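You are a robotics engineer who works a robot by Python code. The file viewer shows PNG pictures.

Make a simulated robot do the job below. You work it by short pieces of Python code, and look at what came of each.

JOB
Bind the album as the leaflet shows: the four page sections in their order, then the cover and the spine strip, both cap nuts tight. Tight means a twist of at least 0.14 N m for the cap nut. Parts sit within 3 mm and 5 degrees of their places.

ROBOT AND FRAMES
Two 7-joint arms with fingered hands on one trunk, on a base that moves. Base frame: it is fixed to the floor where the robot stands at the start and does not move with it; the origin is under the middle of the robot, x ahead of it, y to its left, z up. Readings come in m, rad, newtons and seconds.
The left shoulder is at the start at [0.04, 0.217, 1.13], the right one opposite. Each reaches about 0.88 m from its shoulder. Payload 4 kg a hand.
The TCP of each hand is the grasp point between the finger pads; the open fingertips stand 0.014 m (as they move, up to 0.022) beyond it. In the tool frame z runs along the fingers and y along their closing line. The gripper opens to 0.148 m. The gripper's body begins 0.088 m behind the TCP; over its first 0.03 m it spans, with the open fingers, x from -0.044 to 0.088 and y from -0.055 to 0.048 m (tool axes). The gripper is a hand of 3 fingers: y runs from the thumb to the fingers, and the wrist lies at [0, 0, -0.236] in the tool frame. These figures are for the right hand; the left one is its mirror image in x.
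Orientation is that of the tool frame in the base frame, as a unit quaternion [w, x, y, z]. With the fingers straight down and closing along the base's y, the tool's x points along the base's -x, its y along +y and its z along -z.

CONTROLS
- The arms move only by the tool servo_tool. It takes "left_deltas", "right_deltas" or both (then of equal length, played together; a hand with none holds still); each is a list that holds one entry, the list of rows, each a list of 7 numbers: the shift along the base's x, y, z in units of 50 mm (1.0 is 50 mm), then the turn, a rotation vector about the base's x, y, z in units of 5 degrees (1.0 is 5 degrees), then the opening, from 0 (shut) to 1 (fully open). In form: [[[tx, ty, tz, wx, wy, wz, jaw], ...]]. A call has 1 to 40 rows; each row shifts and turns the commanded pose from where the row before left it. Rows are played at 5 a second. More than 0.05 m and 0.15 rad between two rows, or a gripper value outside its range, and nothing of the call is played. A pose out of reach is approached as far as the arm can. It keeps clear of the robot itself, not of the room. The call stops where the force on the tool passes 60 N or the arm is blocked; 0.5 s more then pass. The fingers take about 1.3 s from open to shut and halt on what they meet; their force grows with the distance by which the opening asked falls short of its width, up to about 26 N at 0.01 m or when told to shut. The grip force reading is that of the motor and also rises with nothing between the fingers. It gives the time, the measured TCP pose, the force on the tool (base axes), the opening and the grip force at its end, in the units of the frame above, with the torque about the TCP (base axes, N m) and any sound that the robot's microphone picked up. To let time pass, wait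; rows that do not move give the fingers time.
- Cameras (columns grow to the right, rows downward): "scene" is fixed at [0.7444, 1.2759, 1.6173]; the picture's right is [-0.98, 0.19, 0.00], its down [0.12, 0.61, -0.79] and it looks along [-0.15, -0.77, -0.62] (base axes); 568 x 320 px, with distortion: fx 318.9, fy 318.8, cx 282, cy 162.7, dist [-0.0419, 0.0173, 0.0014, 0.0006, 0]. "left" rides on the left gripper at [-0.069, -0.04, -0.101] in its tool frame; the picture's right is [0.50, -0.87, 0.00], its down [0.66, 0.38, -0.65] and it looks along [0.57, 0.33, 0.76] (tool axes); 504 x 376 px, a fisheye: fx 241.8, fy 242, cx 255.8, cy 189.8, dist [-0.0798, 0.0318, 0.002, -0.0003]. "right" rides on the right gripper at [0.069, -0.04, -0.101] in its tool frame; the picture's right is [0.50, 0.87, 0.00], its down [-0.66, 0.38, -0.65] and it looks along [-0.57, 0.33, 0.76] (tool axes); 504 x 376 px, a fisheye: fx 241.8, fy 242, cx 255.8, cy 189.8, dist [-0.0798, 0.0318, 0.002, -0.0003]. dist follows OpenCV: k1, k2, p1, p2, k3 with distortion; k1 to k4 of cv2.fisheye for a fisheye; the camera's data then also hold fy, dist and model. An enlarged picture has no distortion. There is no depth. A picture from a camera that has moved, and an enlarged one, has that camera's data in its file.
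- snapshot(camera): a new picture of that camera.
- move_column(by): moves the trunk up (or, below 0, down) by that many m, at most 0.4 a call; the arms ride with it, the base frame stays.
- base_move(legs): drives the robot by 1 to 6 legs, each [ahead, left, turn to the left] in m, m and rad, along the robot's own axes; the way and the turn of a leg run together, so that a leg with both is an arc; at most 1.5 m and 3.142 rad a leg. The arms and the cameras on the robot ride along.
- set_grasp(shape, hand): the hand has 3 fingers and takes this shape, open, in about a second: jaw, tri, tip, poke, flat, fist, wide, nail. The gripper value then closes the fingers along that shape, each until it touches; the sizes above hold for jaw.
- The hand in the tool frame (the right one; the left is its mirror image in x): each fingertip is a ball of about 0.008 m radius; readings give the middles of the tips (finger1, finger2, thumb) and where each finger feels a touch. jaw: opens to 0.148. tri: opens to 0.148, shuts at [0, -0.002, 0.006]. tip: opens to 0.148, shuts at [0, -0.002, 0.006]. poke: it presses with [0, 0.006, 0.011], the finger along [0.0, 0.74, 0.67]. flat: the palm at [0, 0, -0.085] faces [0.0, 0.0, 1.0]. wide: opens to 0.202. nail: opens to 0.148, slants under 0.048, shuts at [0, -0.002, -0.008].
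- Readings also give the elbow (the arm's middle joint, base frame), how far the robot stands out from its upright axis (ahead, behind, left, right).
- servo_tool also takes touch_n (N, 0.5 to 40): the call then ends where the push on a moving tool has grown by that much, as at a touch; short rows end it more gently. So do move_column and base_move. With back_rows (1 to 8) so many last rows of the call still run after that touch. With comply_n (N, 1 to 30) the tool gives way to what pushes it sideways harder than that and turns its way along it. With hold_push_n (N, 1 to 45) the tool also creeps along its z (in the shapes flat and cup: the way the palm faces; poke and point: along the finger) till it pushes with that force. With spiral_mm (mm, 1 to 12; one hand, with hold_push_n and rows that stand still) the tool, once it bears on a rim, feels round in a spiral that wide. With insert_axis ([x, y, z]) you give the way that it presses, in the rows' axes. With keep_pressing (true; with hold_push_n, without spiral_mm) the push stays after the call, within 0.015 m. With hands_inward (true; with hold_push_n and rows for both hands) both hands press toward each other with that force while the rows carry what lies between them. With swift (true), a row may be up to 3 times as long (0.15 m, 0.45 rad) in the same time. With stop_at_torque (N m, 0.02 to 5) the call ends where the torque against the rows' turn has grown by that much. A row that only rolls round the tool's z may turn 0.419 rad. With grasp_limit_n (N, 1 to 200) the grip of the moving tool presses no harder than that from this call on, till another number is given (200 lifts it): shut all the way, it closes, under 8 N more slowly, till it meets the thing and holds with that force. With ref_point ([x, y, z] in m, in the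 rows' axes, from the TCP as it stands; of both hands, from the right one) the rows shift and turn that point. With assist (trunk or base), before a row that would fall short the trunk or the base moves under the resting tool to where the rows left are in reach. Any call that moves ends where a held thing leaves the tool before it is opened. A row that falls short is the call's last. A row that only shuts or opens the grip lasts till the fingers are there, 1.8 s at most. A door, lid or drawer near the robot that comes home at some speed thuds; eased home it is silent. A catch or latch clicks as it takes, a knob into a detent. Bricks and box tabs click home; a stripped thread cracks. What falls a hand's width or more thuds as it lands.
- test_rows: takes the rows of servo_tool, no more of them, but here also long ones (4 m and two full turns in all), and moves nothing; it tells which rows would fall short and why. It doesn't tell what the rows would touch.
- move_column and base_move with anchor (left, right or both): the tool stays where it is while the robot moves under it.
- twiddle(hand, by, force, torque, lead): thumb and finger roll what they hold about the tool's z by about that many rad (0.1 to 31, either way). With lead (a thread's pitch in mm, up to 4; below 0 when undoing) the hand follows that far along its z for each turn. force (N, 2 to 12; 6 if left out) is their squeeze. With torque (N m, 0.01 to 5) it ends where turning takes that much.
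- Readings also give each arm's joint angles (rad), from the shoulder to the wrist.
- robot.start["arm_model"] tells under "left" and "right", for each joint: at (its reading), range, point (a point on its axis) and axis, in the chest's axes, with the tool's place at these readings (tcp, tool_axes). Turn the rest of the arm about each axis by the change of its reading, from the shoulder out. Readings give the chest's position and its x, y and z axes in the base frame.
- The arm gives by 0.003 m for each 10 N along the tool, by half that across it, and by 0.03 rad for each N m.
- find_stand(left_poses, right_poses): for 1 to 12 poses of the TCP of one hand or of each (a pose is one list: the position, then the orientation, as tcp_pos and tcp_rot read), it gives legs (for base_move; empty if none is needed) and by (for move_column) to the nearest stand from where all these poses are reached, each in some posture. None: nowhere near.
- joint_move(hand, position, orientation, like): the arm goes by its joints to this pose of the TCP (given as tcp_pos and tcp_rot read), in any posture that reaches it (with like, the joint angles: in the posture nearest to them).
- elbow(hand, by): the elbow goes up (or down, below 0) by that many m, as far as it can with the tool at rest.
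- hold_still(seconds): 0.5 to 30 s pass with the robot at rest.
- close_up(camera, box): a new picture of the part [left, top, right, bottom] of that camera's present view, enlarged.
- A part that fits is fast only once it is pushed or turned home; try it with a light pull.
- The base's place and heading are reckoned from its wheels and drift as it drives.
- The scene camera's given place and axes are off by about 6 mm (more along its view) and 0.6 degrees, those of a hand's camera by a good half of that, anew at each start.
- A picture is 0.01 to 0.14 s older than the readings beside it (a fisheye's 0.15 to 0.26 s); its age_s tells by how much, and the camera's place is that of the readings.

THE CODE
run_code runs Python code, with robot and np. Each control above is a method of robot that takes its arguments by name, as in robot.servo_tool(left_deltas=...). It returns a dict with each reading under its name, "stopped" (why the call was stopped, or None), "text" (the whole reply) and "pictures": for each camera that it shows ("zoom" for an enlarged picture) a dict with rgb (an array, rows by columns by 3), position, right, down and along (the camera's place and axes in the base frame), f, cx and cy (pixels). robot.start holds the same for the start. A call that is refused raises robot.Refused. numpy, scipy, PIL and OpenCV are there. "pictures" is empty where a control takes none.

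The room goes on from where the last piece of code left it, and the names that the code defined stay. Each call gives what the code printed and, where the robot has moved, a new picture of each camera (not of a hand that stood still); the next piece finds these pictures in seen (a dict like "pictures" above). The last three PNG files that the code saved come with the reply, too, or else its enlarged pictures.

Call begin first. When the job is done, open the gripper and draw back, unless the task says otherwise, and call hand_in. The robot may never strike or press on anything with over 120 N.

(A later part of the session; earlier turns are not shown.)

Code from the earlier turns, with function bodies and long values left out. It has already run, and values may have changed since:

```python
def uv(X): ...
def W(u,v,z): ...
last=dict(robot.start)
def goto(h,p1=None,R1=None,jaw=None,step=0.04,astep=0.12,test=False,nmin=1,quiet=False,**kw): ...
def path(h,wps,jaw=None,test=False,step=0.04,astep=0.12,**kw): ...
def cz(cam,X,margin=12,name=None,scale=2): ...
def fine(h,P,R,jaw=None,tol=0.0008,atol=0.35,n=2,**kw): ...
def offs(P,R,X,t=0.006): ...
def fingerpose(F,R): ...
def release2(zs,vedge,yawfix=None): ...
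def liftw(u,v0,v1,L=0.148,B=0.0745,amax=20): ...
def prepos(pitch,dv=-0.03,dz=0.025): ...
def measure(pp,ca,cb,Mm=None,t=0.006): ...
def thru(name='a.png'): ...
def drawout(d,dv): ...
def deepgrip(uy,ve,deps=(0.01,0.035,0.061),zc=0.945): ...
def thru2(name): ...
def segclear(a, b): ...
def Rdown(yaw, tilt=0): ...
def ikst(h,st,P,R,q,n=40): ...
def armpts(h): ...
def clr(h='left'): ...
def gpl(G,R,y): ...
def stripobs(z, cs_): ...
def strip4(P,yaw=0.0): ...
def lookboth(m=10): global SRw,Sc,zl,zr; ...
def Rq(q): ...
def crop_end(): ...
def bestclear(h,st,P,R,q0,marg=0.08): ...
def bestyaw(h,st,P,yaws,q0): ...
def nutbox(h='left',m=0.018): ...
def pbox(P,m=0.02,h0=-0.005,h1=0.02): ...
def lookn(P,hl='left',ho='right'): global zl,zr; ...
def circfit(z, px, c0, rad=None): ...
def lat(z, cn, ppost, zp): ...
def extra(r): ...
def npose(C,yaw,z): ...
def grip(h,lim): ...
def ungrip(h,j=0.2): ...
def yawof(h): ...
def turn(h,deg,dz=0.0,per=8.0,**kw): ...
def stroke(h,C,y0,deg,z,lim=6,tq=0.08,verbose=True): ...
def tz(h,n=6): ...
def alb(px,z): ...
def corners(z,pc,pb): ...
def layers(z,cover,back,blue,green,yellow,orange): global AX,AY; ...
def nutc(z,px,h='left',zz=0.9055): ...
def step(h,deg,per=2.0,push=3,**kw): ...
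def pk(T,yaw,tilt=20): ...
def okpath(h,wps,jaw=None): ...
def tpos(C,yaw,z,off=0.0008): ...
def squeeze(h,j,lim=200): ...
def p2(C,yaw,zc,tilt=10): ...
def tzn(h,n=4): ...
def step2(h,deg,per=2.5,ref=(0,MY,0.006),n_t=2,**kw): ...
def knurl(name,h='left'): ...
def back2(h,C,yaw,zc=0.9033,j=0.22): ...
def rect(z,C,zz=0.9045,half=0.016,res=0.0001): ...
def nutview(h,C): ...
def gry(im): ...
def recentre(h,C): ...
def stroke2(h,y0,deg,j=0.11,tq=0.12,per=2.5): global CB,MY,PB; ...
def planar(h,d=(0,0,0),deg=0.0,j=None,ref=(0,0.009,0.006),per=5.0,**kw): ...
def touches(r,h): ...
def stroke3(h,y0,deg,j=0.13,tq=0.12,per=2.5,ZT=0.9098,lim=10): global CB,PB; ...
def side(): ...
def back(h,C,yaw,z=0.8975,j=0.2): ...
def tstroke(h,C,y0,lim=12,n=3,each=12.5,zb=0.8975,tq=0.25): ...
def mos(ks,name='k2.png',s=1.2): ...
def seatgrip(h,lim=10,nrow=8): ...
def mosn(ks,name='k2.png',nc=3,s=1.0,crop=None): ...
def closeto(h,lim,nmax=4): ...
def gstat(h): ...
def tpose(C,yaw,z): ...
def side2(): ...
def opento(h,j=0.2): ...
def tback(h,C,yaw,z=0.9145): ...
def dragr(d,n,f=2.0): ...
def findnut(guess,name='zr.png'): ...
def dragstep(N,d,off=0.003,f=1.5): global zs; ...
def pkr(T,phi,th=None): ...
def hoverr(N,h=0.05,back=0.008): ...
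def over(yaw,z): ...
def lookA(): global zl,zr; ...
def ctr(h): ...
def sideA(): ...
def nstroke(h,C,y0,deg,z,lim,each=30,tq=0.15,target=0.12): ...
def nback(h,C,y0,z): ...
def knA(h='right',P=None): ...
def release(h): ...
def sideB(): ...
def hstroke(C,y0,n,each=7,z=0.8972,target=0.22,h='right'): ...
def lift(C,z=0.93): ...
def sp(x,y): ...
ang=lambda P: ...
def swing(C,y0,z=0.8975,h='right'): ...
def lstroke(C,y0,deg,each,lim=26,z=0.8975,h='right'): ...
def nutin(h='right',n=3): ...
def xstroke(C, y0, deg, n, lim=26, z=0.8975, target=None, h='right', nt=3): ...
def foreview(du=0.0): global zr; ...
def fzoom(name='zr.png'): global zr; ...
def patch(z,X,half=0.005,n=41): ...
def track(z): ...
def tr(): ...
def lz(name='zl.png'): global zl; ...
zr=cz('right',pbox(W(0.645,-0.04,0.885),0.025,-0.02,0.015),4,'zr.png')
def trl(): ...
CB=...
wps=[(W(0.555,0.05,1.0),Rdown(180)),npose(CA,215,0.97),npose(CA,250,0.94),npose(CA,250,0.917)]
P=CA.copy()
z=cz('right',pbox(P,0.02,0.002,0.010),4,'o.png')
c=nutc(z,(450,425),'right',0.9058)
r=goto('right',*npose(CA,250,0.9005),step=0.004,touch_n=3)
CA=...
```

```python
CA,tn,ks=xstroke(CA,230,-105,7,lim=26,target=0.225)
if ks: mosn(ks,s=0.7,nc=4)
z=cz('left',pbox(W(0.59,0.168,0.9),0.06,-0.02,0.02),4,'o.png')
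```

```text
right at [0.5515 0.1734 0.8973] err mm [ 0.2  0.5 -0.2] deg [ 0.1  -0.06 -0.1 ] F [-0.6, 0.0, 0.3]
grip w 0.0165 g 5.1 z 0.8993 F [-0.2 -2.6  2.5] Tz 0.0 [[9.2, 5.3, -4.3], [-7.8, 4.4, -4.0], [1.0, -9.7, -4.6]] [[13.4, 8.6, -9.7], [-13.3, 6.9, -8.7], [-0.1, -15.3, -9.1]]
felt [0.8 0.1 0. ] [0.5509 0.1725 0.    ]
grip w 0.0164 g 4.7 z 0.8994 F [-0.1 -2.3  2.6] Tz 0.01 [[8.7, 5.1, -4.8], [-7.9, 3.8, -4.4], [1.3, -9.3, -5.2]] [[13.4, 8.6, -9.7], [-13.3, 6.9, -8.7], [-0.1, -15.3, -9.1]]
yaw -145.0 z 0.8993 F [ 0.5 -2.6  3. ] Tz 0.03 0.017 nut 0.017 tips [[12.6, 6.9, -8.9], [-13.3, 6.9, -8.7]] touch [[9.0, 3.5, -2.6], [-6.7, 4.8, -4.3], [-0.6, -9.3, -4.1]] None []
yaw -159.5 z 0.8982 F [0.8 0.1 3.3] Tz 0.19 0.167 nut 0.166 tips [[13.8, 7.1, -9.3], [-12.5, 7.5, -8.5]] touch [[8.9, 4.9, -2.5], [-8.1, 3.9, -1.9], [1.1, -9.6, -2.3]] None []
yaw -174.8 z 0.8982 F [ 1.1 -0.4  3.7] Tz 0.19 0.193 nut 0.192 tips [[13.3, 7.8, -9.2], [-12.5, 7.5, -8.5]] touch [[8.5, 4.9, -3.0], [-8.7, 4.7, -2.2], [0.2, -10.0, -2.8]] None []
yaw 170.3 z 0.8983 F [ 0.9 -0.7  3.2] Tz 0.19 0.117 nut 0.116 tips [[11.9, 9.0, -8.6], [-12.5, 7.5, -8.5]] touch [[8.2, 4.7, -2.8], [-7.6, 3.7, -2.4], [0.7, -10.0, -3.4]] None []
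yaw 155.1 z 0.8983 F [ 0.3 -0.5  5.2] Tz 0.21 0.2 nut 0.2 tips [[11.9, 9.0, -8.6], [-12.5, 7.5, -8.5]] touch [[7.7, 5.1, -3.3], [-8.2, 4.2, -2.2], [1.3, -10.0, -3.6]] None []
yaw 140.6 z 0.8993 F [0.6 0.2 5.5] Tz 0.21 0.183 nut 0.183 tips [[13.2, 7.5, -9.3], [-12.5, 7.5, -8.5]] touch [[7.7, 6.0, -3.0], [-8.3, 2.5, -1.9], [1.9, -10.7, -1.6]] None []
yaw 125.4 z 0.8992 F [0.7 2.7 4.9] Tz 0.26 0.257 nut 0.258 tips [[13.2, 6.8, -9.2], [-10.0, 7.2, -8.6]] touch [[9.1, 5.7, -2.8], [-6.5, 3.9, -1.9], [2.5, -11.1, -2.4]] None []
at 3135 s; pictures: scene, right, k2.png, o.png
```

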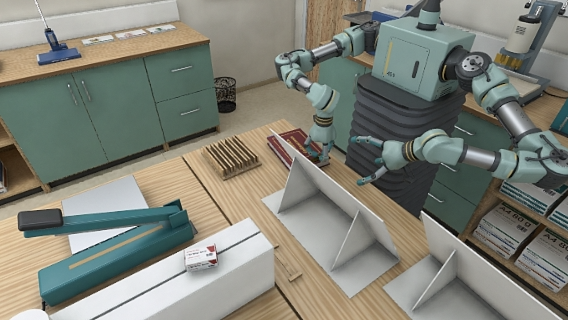

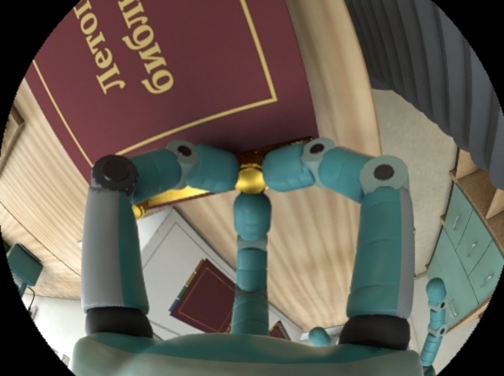

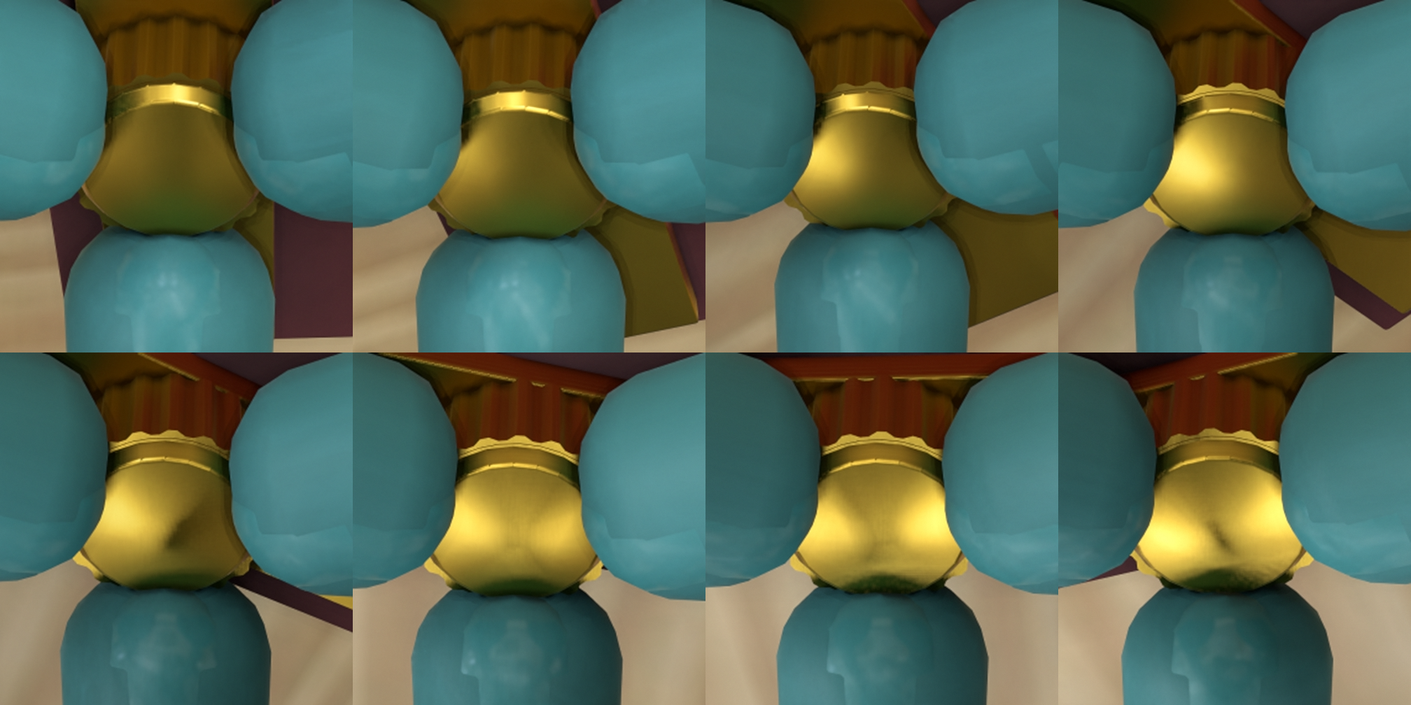

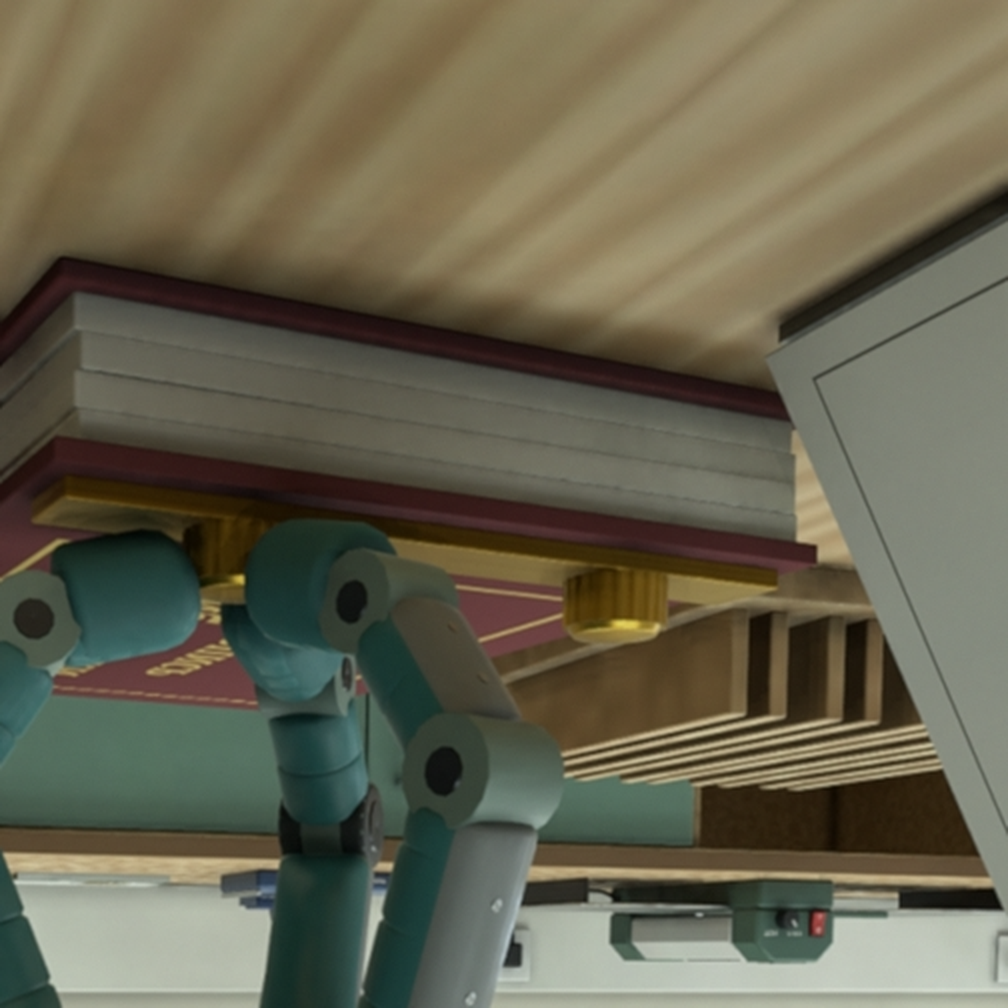

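```python
print(last['right_finger_force'],last['right_width'])
opento('right',0.21); opento('right',0.21); lift(CA,0.93)
wps=[npose(CA,150,0.935),npose(CB,170,0.935),npose(CB,192,0.918)]
if okpath('right',wps): r=path('right',wps,step=0.015)
fine('right',*npose(CB,192,0.915))
P=CB.copy(); P[2]=0.9058
z=cz('right',pbox(P,0.02,0.002,0.010),4,'o.png')
```

```text
26.5 0.0147
right t 3144.7 stop: None uvz [0.6295 0.162  0.9174] F [0.7, 0.7, -0.1] T [-0.01, 0.0, 0.0] w 0.031 g 0.0
   q [1.527, 0.295, -1.717, 1.527, -2.122, 1.691, 0.527] elbow [ 0.5118 -0.0918  1.2041]
right at [0.6287 0.1611 0.916 ] err mm [-1.4 -1.4  1. ] deg [ 0.16 -0.02 -0.07] F [0.4, -0.4, 0.7]
at 3148 s; pictures: scene, right, o.png
```

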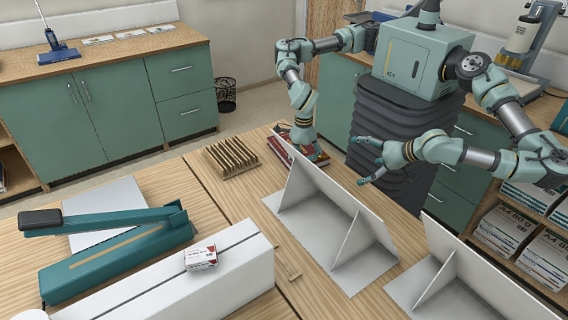

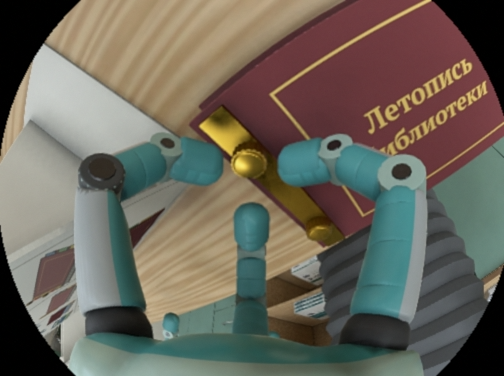

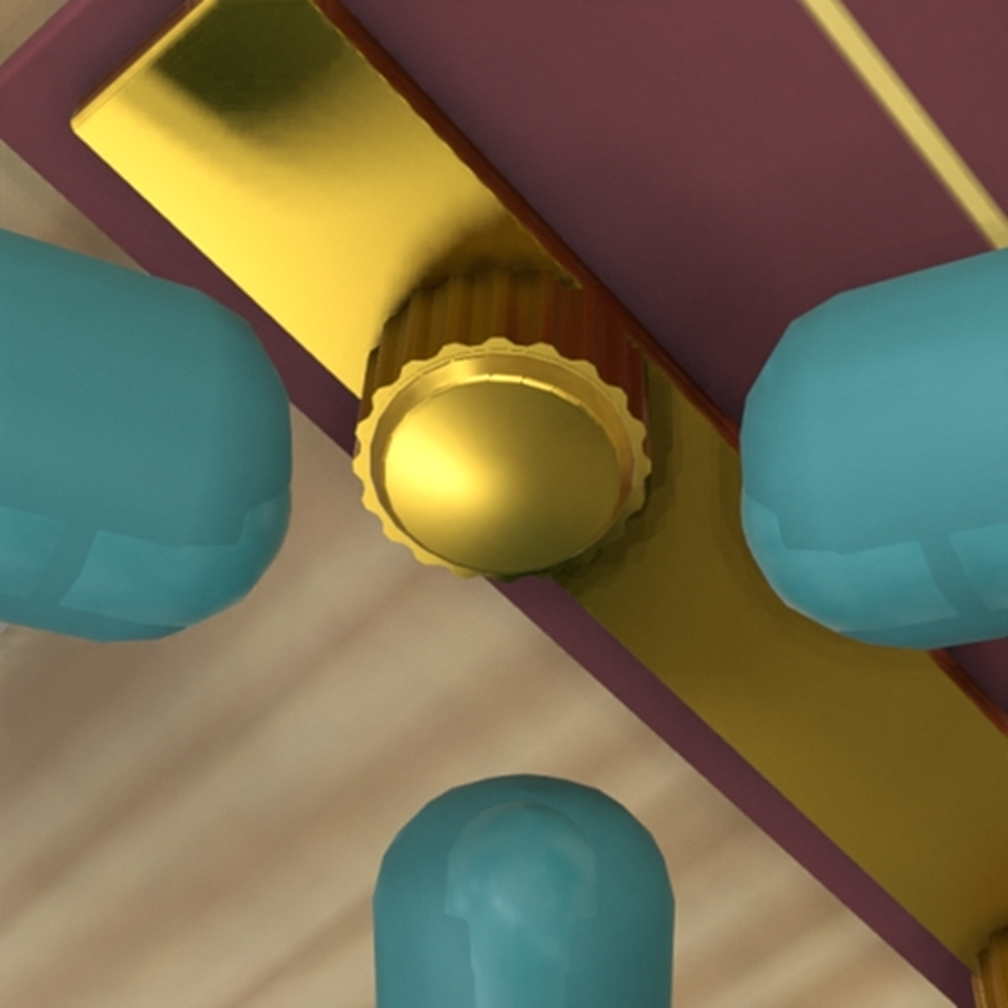

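```python
c=nutc(z,(503,477),'right',0.9057); print(uv(c-CB)*1000)
CB=(c+CB)/2
r=goto('right',*npose(CB,192,0.9005),step=0.004,touch_n=3)
K=[]
if not r['stopped']:
    for i in range(2):
        CB,tn,ks=xstroke(CB,192,-60,3,lim=26,target=0.225); K+=ks
        if tn is None or tn>0.225: break
    if K: mosn(K,s=0.7,nc=4)
```

```text
nut centre [0.6308 0.1615 0.    ]
[-0.4445 -1.1662  0.    ]
right t 3148.8 stop: None uvz [0.6307 0.1629 0.9011] F [-0.5, -0.4, 0.8] T [-0.03, 0.02, -0.01] w 0.031 g 0.0
right at [0.6299 0.1625 0.8968] err mm [ 0.1  0.6 -0.7] deg [ 0.09  0.07 -0.07] F [-0.3, 0.4, -0.1]
grip w 0.0164 g 9.9 z 0.8973 F [ 0.1 -0.1  0.6] Tz 0.05 [[8.0, 4.9, -7.2], [-8.3, 2.9, -6.7], [1.0, -10.4, -5.7]] [[12.6, 7.8, -8.6], [-12.0, 7.4, -9.2], [0.2, -15.9, -9.7]]
felt [ 0.8 -1.2  0. ] [0.6315 0.1617 0.    ]
grip w 0.0156 g 26.2 z 0.8971 F [ 0.2 -0.1  0.3] Tz 0.02 [[8.1, 4.9, -3.9], [-8.2, 4.3, -3.7], [1.3, -9.7, -3.8]] [[12.6, 8.0, -9.1], [-12.7, 7.1, -8.3], [0.2, -15.0, -10.3]]
yaw 172.2 z 0.8965 F [-0.2  0.1  0. ] Tz 0.0 0.023 nut 0.023 tips [[11.9, 9.1, -8.8], [-12.7, 7.1, -8.3]] touch [[7.6, 6.3, -4.2], [-8.0, 3.2, -4.3], [1.0, -9.8, -4.0]] None []
yaw 152.3 z 0.8966 F [-1.9 -0.4  0.2] Tz 0.05 0.027 nut 0.029 tips [[13.2, 7.8, -8.8], [-12.2, 8.7, -7.9]] touch [[7.3, 5.9, -2.9], [-8.6, 4.0, -3.5], [1.9, -10.1, -4.3]] None []
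yaw 132.0 z 0.8967 F [-2. -1.  0.] Tz 0.02 0.017 nut 0.02 tips [[12.9, 9.6, -8.9], [-12.2, 8.7, -7.9]] touch [[8.3, 6.3, -3.3], [-7.9, 4.0, -2.8], [2.3, -9.9, -4.1]] None []
right at [0.6306 0.1611 0.8947] err mm [ 0.5 -0.5 -2.8] deg [-0.25 -0.06  0.19] F [-0.3, 0.3, 0.0]
grip w 0.0155 g 10.0 z 0.8948 F [ 0.8  0.5 -0.2] Tz -0.01 [[6.3, 4.1, -7.8], [-8.4, 3.4, -8.3], [-0.3, -11.1, -7.7]] [[12.2, 7.3, -8.9], [-12.0, 8.1, -8.1], [-0.3, -15.7, -9.1]]
felt [-0.3 -1.6  0. ] [0.6321 0.1618 0.    ]
grip w 0.0145 g 26.3 z 0.8948 F [1.9 0.6 0.2] Tz 0.02 [[7.3, 5.0, -5.3], [-8.1, 3.8, -4.5], [1.5, -9.8, -4.9]] [[12.8, 8.5, -7.0], [-11.9, 8.1, -8.4], [-0.3, -15.7, -9.1]]
yaw 172.0 z 0.8949 F [ 1.1 -2.3 -0. ] Tz 0.02 0.037 nut 0.04 tips [[12.8, 8.5, -7.0], [-11.9, 8.1, -8.4]] touch [[6.4, 5.2, -5.1], [-8.3, 3.8, -4.0], [0.7, -9.9, -4.8]] None []
yaw 152.1 z 0.896 F [-1.4 -1.6 -0.2] Tz 0.04 0.053 nut 0.056 tips [[12.8, 8.5, -7.0], [-11.7, 8.8, -7.4]] touch [[6.7, 4.4, -5.2], [-9.2, 4.1, -3.7], [1.3, -10.4, -5.1]] None []
yaw 132.0 z 0.8958 F [ 0.4 -1.4  0. ] Tz 0.09 0.073 nut 0.075 tips [[12.8, 8.5, -7.0], [-11.7, 8.8, -7.4]] touch [[6.9, 4.2, -5.1], [-9.2, 4.7, -4.1], [1.9, -9.6, -4.7]] None []
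at 3201 s; pictures: scene, right, k2.png
```

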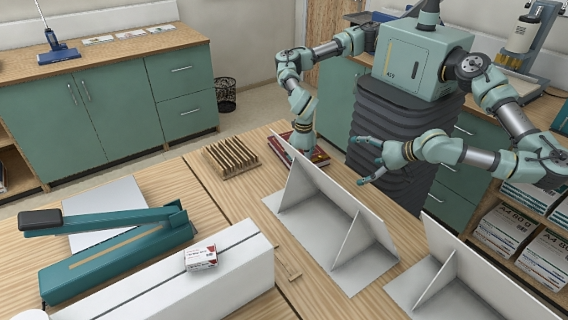

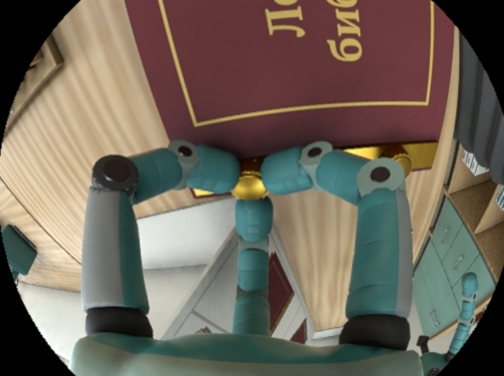

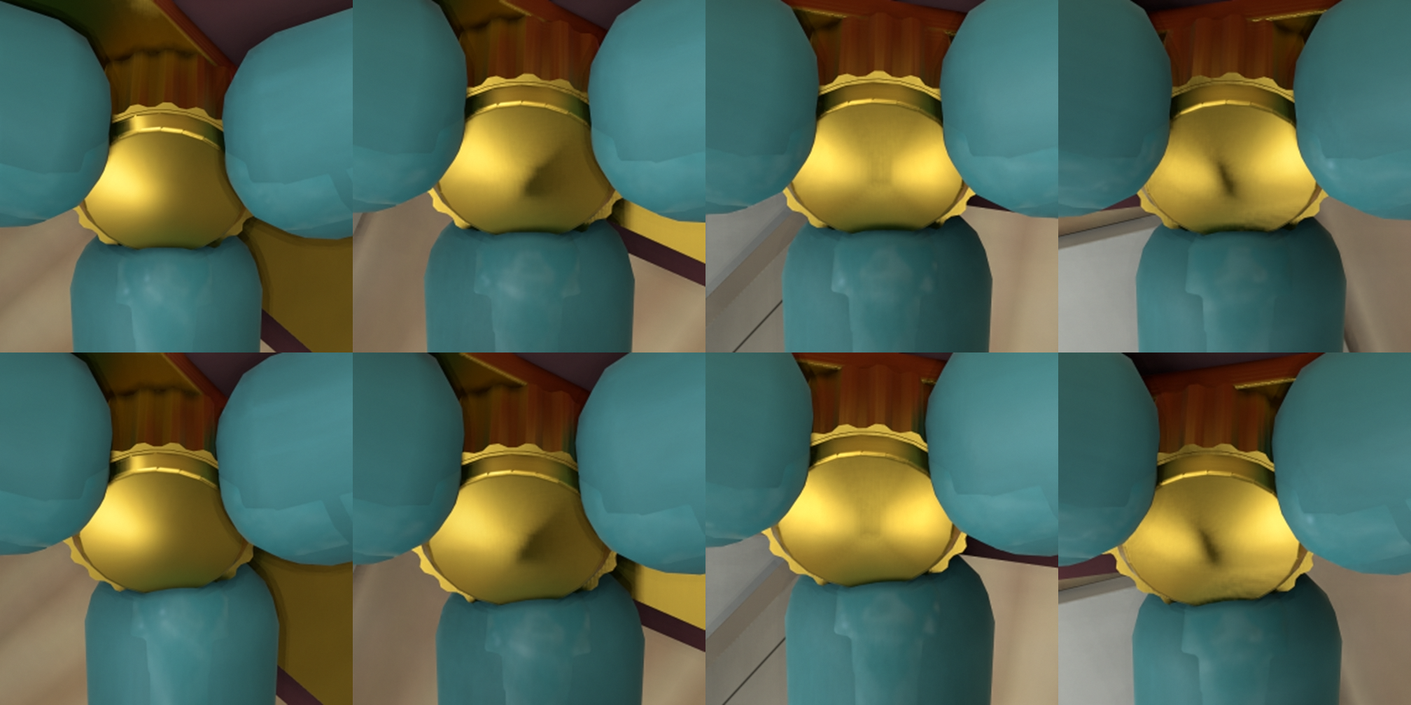

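```python
K=[]
for i in range(2):
    CB,tn,ks=xstroke(CB,192,-60,4,lim=26,target=0.23); K+=ks
    if tn is None or tn>0.23: break
if K: mosn(K,s=0.55,nc=5)
```

```text
right at [0.6306 0.1618 0.8976] err mm [0.1 0.1 0.1] deg [-0.09 -0.07 -0.22] F [-0.8, 1.7, -0.1]
grip w 0.0139 g 4.8 z 0.8994 F [0.6 1.1 2.6] Tz -0.03 [[6.9, 4.9, -4.2], [-8.9, 5.3, -4.0], [0.6, -9.4, -4.4]] [[12.3, 6.8, -9.1], [-12.5, 8.2, -8.3], [-0.1, -13.8, -8.4]]
felt [-0.9  0.3  0. ] [0.6298 0.1623 0.    ]
grip w 0.0141 g 5.0 z 0.8996 F [-0.   0.2  3. ] Tz 0.0 [[6.3, 5.0, -3.6], [-9.0, 5.6, -3.3], [0.6, -8.7, -3.2]] [[12.3, 6.8, -9.1], [-12.4, 8.8, -8.0], [-0.1, -13.8, -8.4]]
yaw 177.5 z 0.901 F [ 0.4 -0.2  5.6] Tz 0.1 0.08 nut 0.08 tips [[12.0, 6.5, -8.4], [-13.7, 9.8, -8.1]] touch [[8.4, 5.9, -2.5], [-9.2, 5.6, -1.2], [0.7, -8.9, -2.0]] None []
yaw 162.1 z 0.8997 F [-0.8 -3.1  6. ] Tz 0.1 0.12 nut 0.119 tips [[12.4, 8.0, -7.4], [-14.5, 8.5, -8.0]] touch [[6.2, 6.4, -1.4], [-9.8, 5.0, -0.2], [-0.4, -8.9, -2.3]] None []
yaw 147.5 z 0.9004 F [ 0.2 -1.3  3.2] Tz 0.17 0.097 nut 0.097 tips [[12.0, 8.1, -8.4], [-14.5, 8.5, -8.0]] touch [[5.7, 7.6, -1.3], [-11.1, 4.3, -1.6], [0.1, -8.9, -1.8]] None []
yaw 132.2 z 0.9004 F [-0.6 -3.6  5.8] Tz 0.11 0.11 nut 0.111 tips [[12.0, 8.1, -8.4], [-14.5, 8.5, -8.0]] touch [[5.9, 6.7, -1.5], [-11.8, 4.4, -0.9], [0.7, -8.6, -2.2]] None []
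right at [0.6292 0.1621 0.8977] err mm [-0.3  0.3  0.2] deg [ 0.    0.   -0.17] F [-0.5, -0.4, 0.4]
grip w 0.0153 g 10.4 z 0.898 F [ 0.6 -0.3  2. ] Tz 0.02 [[7.2, 5.5, -5.4], [-7.9, 3.2, -4.0], [1.4, -11.6, -4.1]] [[12.0, 6.5, -9.2], [-11.4, 6.5, -8.5], [0.5, -15.4, -9.4]]
felt [-0.4 -1.6  0. ] [0.6302 0.1624 0.    ]
grip w 0.015 g 26.0 z 0.8979 F [ 1.  -0.9  1.4] Tz 0.1 [[7.0, 5.6, -3.1], [-8.6, 1.6, -3.1], [0.9, -11.0, -2.9]] [[12.0, 6.5, -9.2], [-11.4, 6.5, -8.5], [0.5, -15.4, -9.4]]
yaw 177.3 z 0.8988 F [0.5 1.8 1. ] Tz 0.2 0.17 nut 0.167 tips [[13.5, 6.1, -8.1], [-11.4, 6.5, -8.5]] touch [[8.3, 4.2, -3.3], [-9.4, 1.7, -3.1], [1.3, -11.1, -2.2]] None []
yaw 162.1 z 0.8988 F [0.5 1.8 1. ] Tz 0.17 0.18 nut 0.177 tips [[12.2, 7.2, -8.0], [-11.4, 6.5, -8.5]] touch [[8.1, 5.0, -3.1], [-8.8, 0.9, -2.2], [1.6, -10.9, -3.1]] None []
yaw 147.3 z 0.8981 F [ 0.7 -2.8  1.4] Tz 0.17 0.187 nut 0.191 tips [[12.6, 6.3, -7.8], [-11.4, 6.5, -8.5]] touch [[7.5, 3.8, -2.8], [-9.0, 1.7, -3.4], [1.1, -10.7, -2.9]] None []
yaw 132.2 z 0.897 F [ 0.7 -3.   1.1] Tz 0.22 0.187 nut 0.19 tips [[12.6, 6.3, -7.8], [-12.2, 6.6, -8.7]] touch [[8.8, 4.4, -2.1], [-9.0, 2.3, -3.0], [1.1, -11.1, -3.0]] None []
at 3267 s; pictures: scene, k2.png
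```

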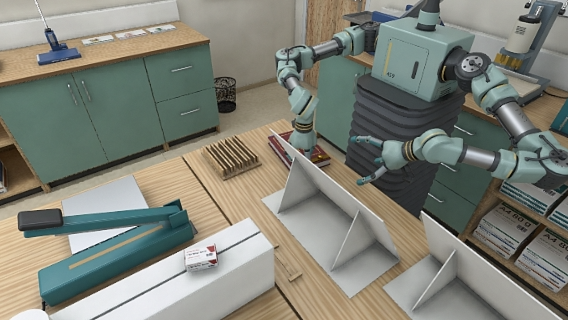

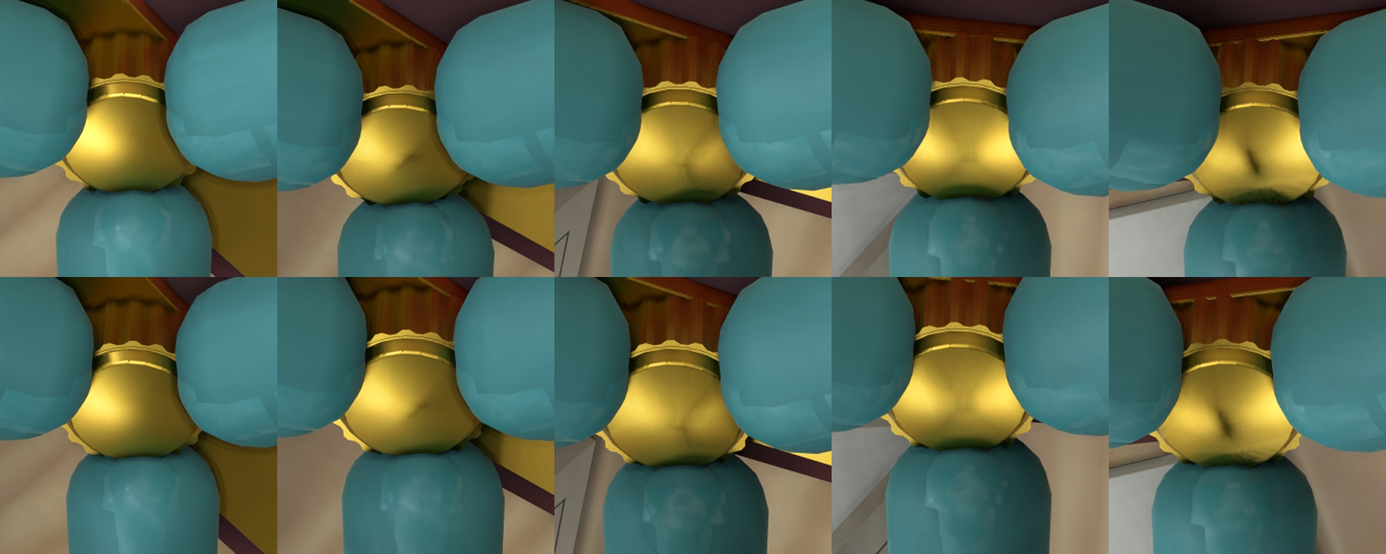

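```python
CB,tn,ks=xstroke(CB,192,-60,5,lim=26,target=0.235,z=0.897)
if ks: mosn(ks,s=0.7,nc=3)
print(last['right_finger_force'],last['right_width'])
```

```text
right at [0.6285 0.1617 0.8979] err mm [-0.8 -0.3  0.9] deg [-0.07  0.09 -0.07] F [-0.7, -1.2, 0.2]
grip w 0.0152 g 7.1 z 0.8984 F [-0.5 -0.1  1.3] Tz 0.02 [[8.0, 5.5, -4.9], [-6.8, 3.1, -4.6], [0.7, -11.6, -4.9]] [[12.3, 6.9, -8.7], [-12.2, 6.8, -8.6], [0.3, -16.6, -9.5]]
felt [ 1.1 -1.7  0. ] [0.6301 0.1608 0.    ]
grip w 0.0143 g 26.0 z 0.8985 F [-0.3 -0.3  1.8] Tz 0.1 [[8.0, 4.6, -3.2], [-8.4, 1.9, -2.0], [2.0, -11.7, -3.7]] [[12.3, 6.9, -8.7], [-12.2, 6.1, -8.0], [0.3, -16.6, -9.5]]
yaw -179.6 z 0.8984 F [-0.3  0.1  3.1] Tz 0.18 0.177 nut 0.177 tips [[15.4, 5.4, -8.6], [-10.8, 8.7, -8.5]] touch [[10.2, 2.9, -3.2], [-6.9, 3.7, -1.5], [1.4, -10.2, -2.8]] None []
yaw 168.3 z 0.8998 F [-0.6  0.2  5.5] Tz 0.09 0.06 nut 0.061 tips [[12.7, 7.3, -9.6], [-12.7, 4.7, -9.2]] touch [[9.9, 3.4, -3.1], [-6.1, 4.8, -2.6], [-1.4, -11.3, -3.0]] None []
yaw 156.5 z 0.8998 F [ 1.1 -0.4  5.7] Tz 0.26 0.21 nut 0.209 tips [[12.8, 6.8, -9.0], [-11.4, 6.2, -8.9]] touch [[9.2, 4.6, -3.1], [-6.8, 2.2, -3.0], [1.4, -11.7, -2.2]] None []
yaw 144.5 z 0.8985 F [-0.7 -0.9  3.2] Tz 0.27 0.257 nut 0.259 tips [[13.4, 8.0, -9.0], [-10.9, 5.6, -8.3]] touch [[8.8, 5.0, -3.2], [-8.7, 2.2, -1.2], [2.8, -10.7, -3.1]] None []
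25.9 0.0141
at 3298 s; pictures: scene, right, k2.png
```

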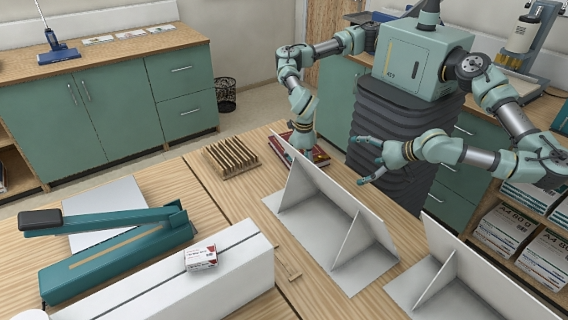

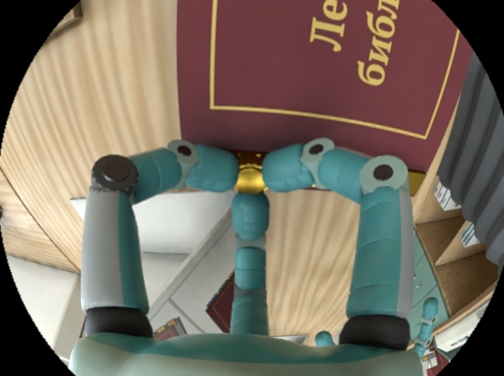

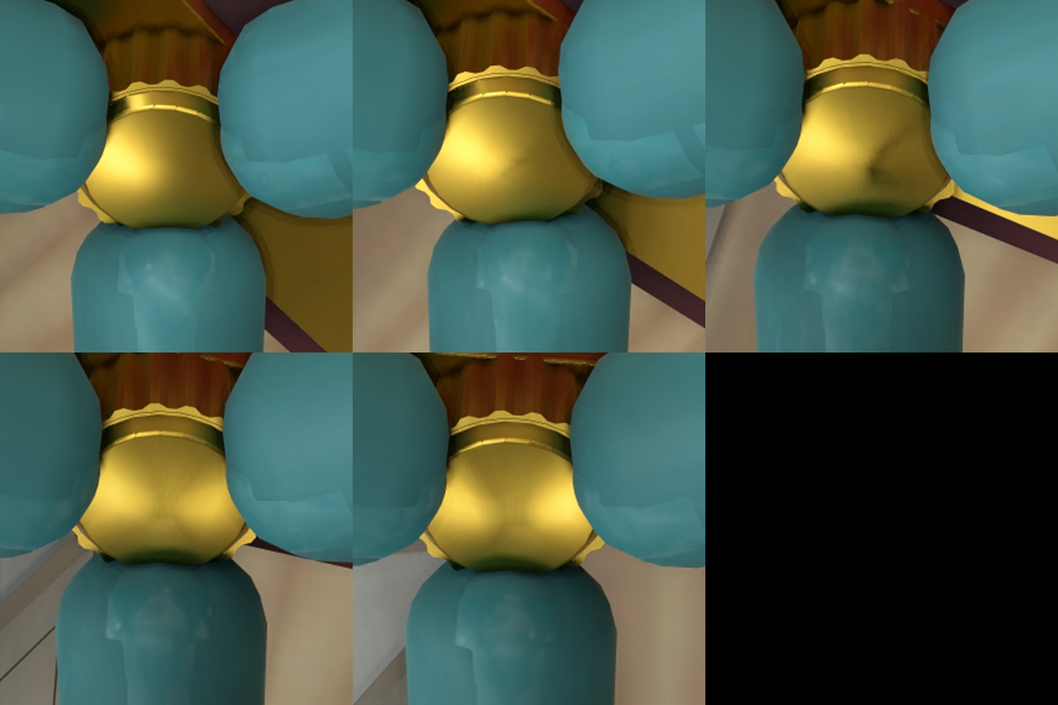

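```python
opento('right',0.21); opento('right',0.21); lift(CB,0.93)
print(uv(CB))
foreview()
z=cz('left',pbox(W(0.59,0.168,0.9),0.06,-0.02,0.02),4,'o.png')
```

```text
[0.6303 0.1616 0.    ]
right t 3304.4 stop: None uvz [0.6305 0.1618 0.9996] F [0.4, 0.3, 0.4] T [-0.06, -0.01, -0.03] w 0.0311 g 0.0
   q [1.634, 0.311, -1.611, 1.552, -2.108, 1.881, 1.272] elbow [ 0.5085 -0.0957  1.2392]
right t 3306.6 stop: None uvz [ 0.5521 -0.0795  0.9801] F [0.0, 0.3, 0.5] T [0.01, 0.01, 0.0] w 0.1398 g 0.0
   q [1.632, 0.997, -1.66, 2.018, -2.136, 1.834, 1.131] elbow [ 0.3768 -0.3055  1.2327]
at 3307 s; pictures: scene, right, zr.png, o.png
```

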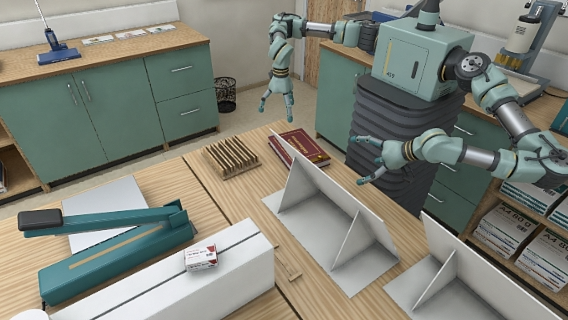

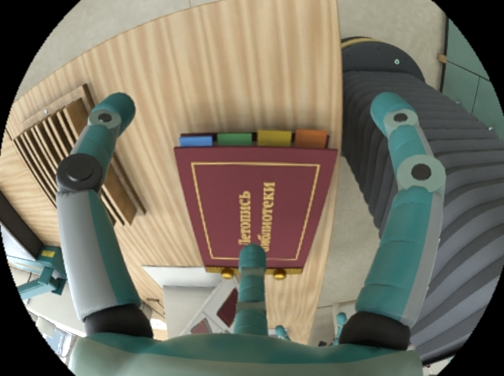

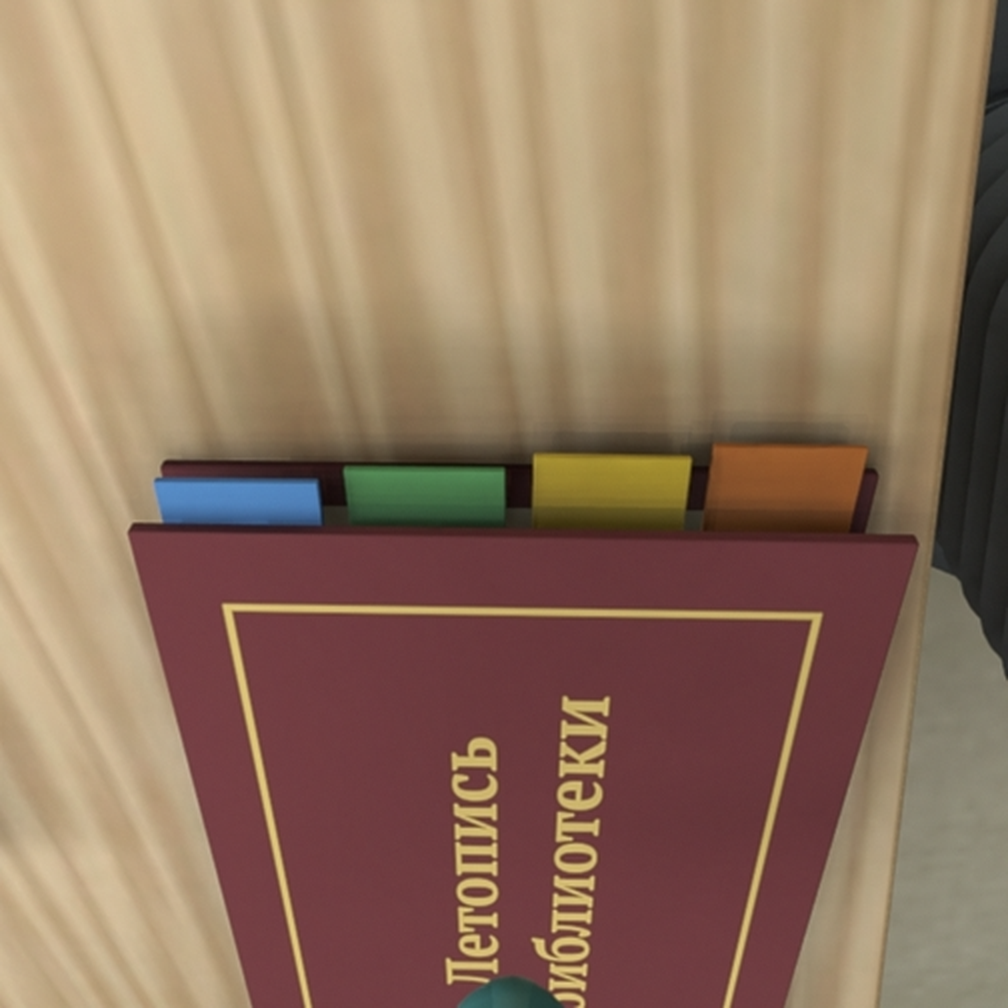

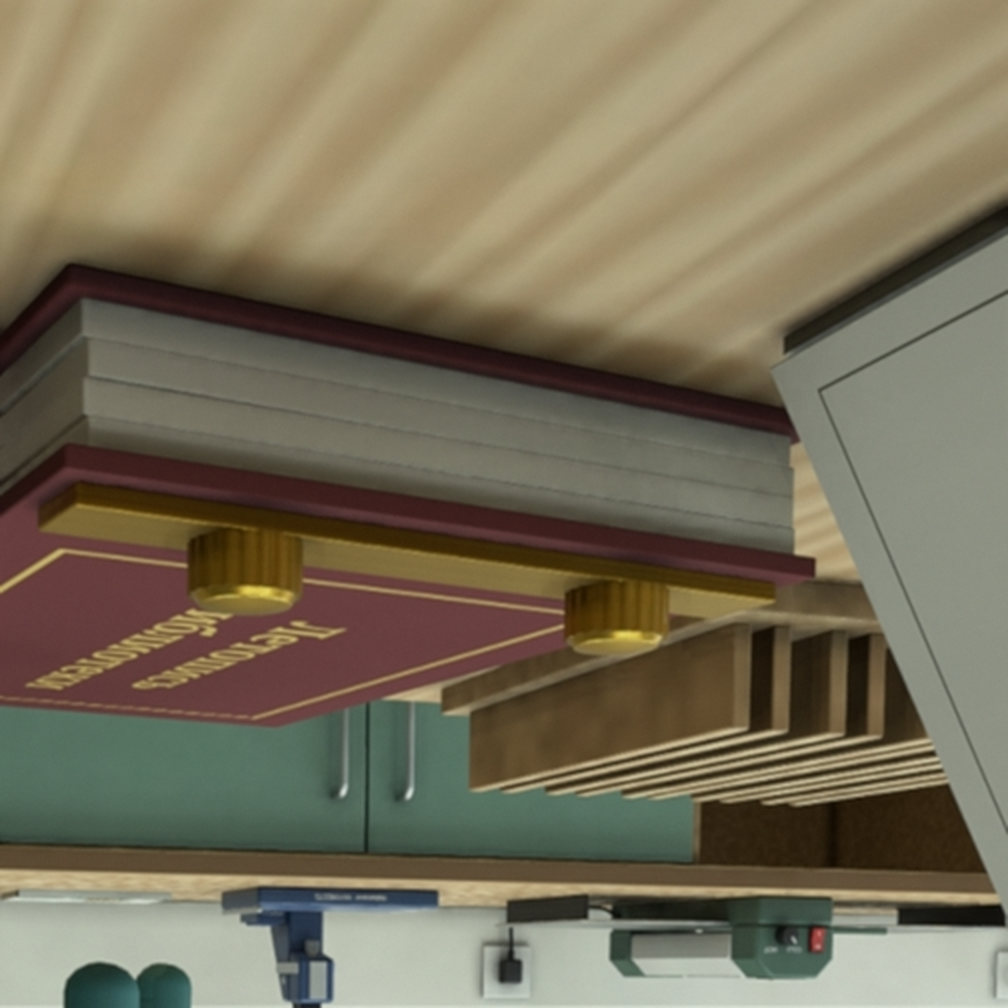

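```python
cv,bk=layers(zr,[(129,532),(918,544)],[(161,468),(878,476)],[(155,483),(321,484)],[(344,471),(506,472)],[(533,458),(692,461)],[(711,448),(868,451)])
```

```text
cover [[0.6316, -0.0575, 0.892], [0.4801, -0.0325, 0.892]] len 0.1535 yaw -9.37 back len 0.1533 yaw -9.08
cover off -1.0 -0.6
blue off -1.3 -9.0 w 31.9
green off 0.2 -8.9 w 31.8
yellow off 0.0 -9.0 w 32.0
orange off 0.2 -8.8 w 32.3
at 3307 s; pictures: none, as the robot has not moved
```

```python
opento('right',0.21); opento('right',0.21)
wps=[(W(0.555,0.05,1.0),Rdown(170)),npose(CA,190,0.97),npose(CA,200,0.94),npose(CA,200,0.917)]
if okpath('right',wps): r=path('right',wps,step=0.025)
fine('right',*npose(CA,200,0.915))
P=CA.copy(); P[2]=0.9058
z=cz('right',pbox(P,0.02,0.002,0.010),4,'o.png')
```

```text
right t 3316.0 stop: None uvz [0.5534 0.1729 0.9162] F [0.1, -0.6, -0.1] T [0.0, -0.01, 0.01] w 0.0315 g 0.0
   q [1.522, 0.325, -1.756, 1.84, -2.175, 1.662, 0.688] elbow [ 0.5096 -0.0976  1.2082]
   off by [ 0.0031  0.0002 -0.0008] 0.1 deg
right at [0.5507 0.1745 0.9161] err mm [0.4 1.8 1.1] deg [0.08 0.08 0.03] F [-0.6, 1.0, -0.2]
at 3319 s; pictures: scene, right, o.png
```

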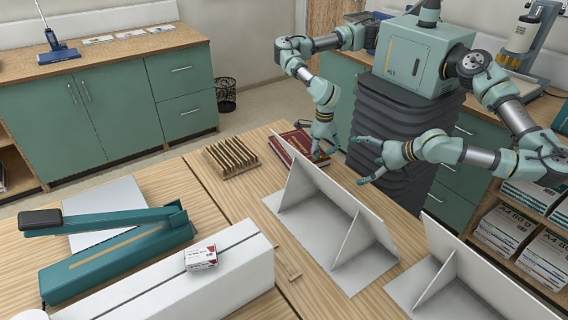

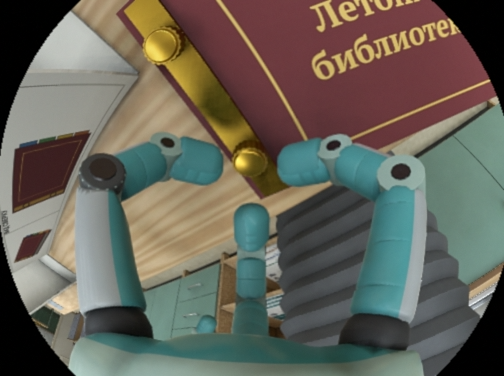

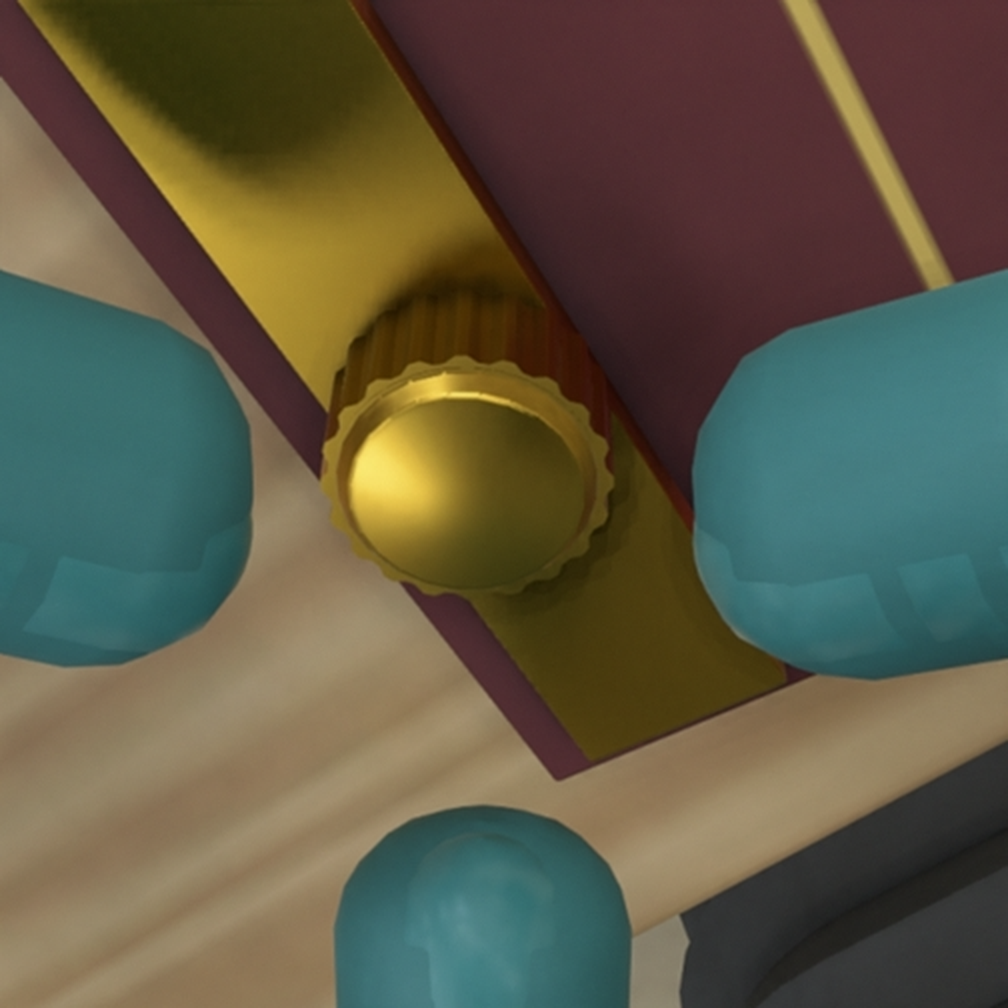

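```python
c=nutc(z,(467,494),'right',0.9055); print(uv(c-CA)*1000)
CA=(c*2+CA)/3
r=goto('right',*npose(CA,200,0.9005),step=0.004,touch_n=3)
if not r['stopped']:
    CA,tn,ks=xstroke(CA,200,-30,6,lim=26,target=0.21,z=0.897)
    if ks: mosn(ks,s=0.7,nc=4)
print(last['right_finger_force'],last['right_width'])
```

```text
nut centre [0.5523 0.1745 0.    ]
[0.7572 1.3813 0.    ]
right t 3320.2 stop: None uvz [0.5496 0.1725 0.8989] F [0.2, 0.2, 0.3] T [0.01, -0.02, 0.0] w 0.0315 g 0.0
right at [0.5508 0.1737 0.8978] err mm [-0.   0.   0.8] deg [-0.24  0.25  0.03] F [0.1, -0.2, 0.8]
grip w 0.0162 g 7.7 z 0.8981 F [-1.   0.   0.6] Tz -0.03 [[6.6, 2.8, -5.6], [-9.1, 4.5, -6.0], [-1.0, -10.6, -6.3]] [[12.2, 6.5, -9.1], [-13.3, 7.8, -8.6], [-0.1, -16.2, -9.5]]
felt [-1.4 -1.9  0. ] [0.5524 0.1761 0.    ]
grip w 0.0146 g 26.1 z 0.8983 F [-0.2  0.9  1.3] Tz -0.05 [[8.7, 3.1, -3.1], [-7.7, 4.7, -2.8], [-1.7, -11.2, -3.1]] [[12.2, 6.5, -9.1], [-12.3, 7.4, -8.9], [-0.1, -16.2, -9.5]]
yaw -164.9 z 0.8983 F [-0.1  2.4  1. ] Tz 0.02 -0.01 nut -0.014 tips [[12.4, 6.6, -9.5], [-12.6, 9.2, -9.0]] touch [[8.2, 2.8, -3.5], [-7.4, 5.2, -4.3], [-0.7, -10.4, -4.6]] None []
yaw -169.9 z 0.8984 F [0.7 2.7 1.2] Tz 0.12 0.173 nut 0.17 tips [[12.2, 5.5, -7.6], [-12.3, 9.4, -9.2]] touch [[6.1, 4.2, -2.4], [-8.2, 4.8, -3.5], [1.6, -10.1, -3.3]] None []
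yaw -174.6 z 0.8984 F [0.4 1.9 3.3] Tz 0.17 0.187 nut 0.184 tips [[11.0, 7.9, -8.5], [-12.3, 9.4, -9.2]] touch [[6.8, 4.6, -2.6], [-8.6, 5.3, -3.3], [-0.1, -9.9, -3.2]] None []
yaw -179.6 z 0.8982 F [ 0.9 -1.5  1.1] Tz 0.15 0.153 nut 0.157 tips [[11.3, 7.7, -7.8], [-11.5, 8.2, -9.3]] touch [[7.2, 5.2, -3.3], [-8.0, 4.9, -3.3], [0.7, -9.4, -3.3]] None []
yaw 175.4 z 0.8981 F [ 1.4 -1.1  3.2] Tz 0.21 0.187 nut 0.191 tips [[11.3, 7.7, -7.8], [-11.5, 8.2, -9.3]] touch [[6.8, 5.0, -2.3], [-7.8, 4.1, -2.7], [0.5, -11.7, -2.8]] None []
yaw 170.3 z 0.8972 F [ 2.  -0.6  3.5] Tz 0.18 0.173 nut 0.177 tips [[11.3, 7.7, -7.8], [-11.5, 8.2, -9.3]] touch [[6.5, 4.1, -2.8], [-9.0, 3.1, -3.0], [0.2, -11.3, -3.0]] None []
25.9 0.0139
at 3348 s; pictures: scene, right, k2.png
```

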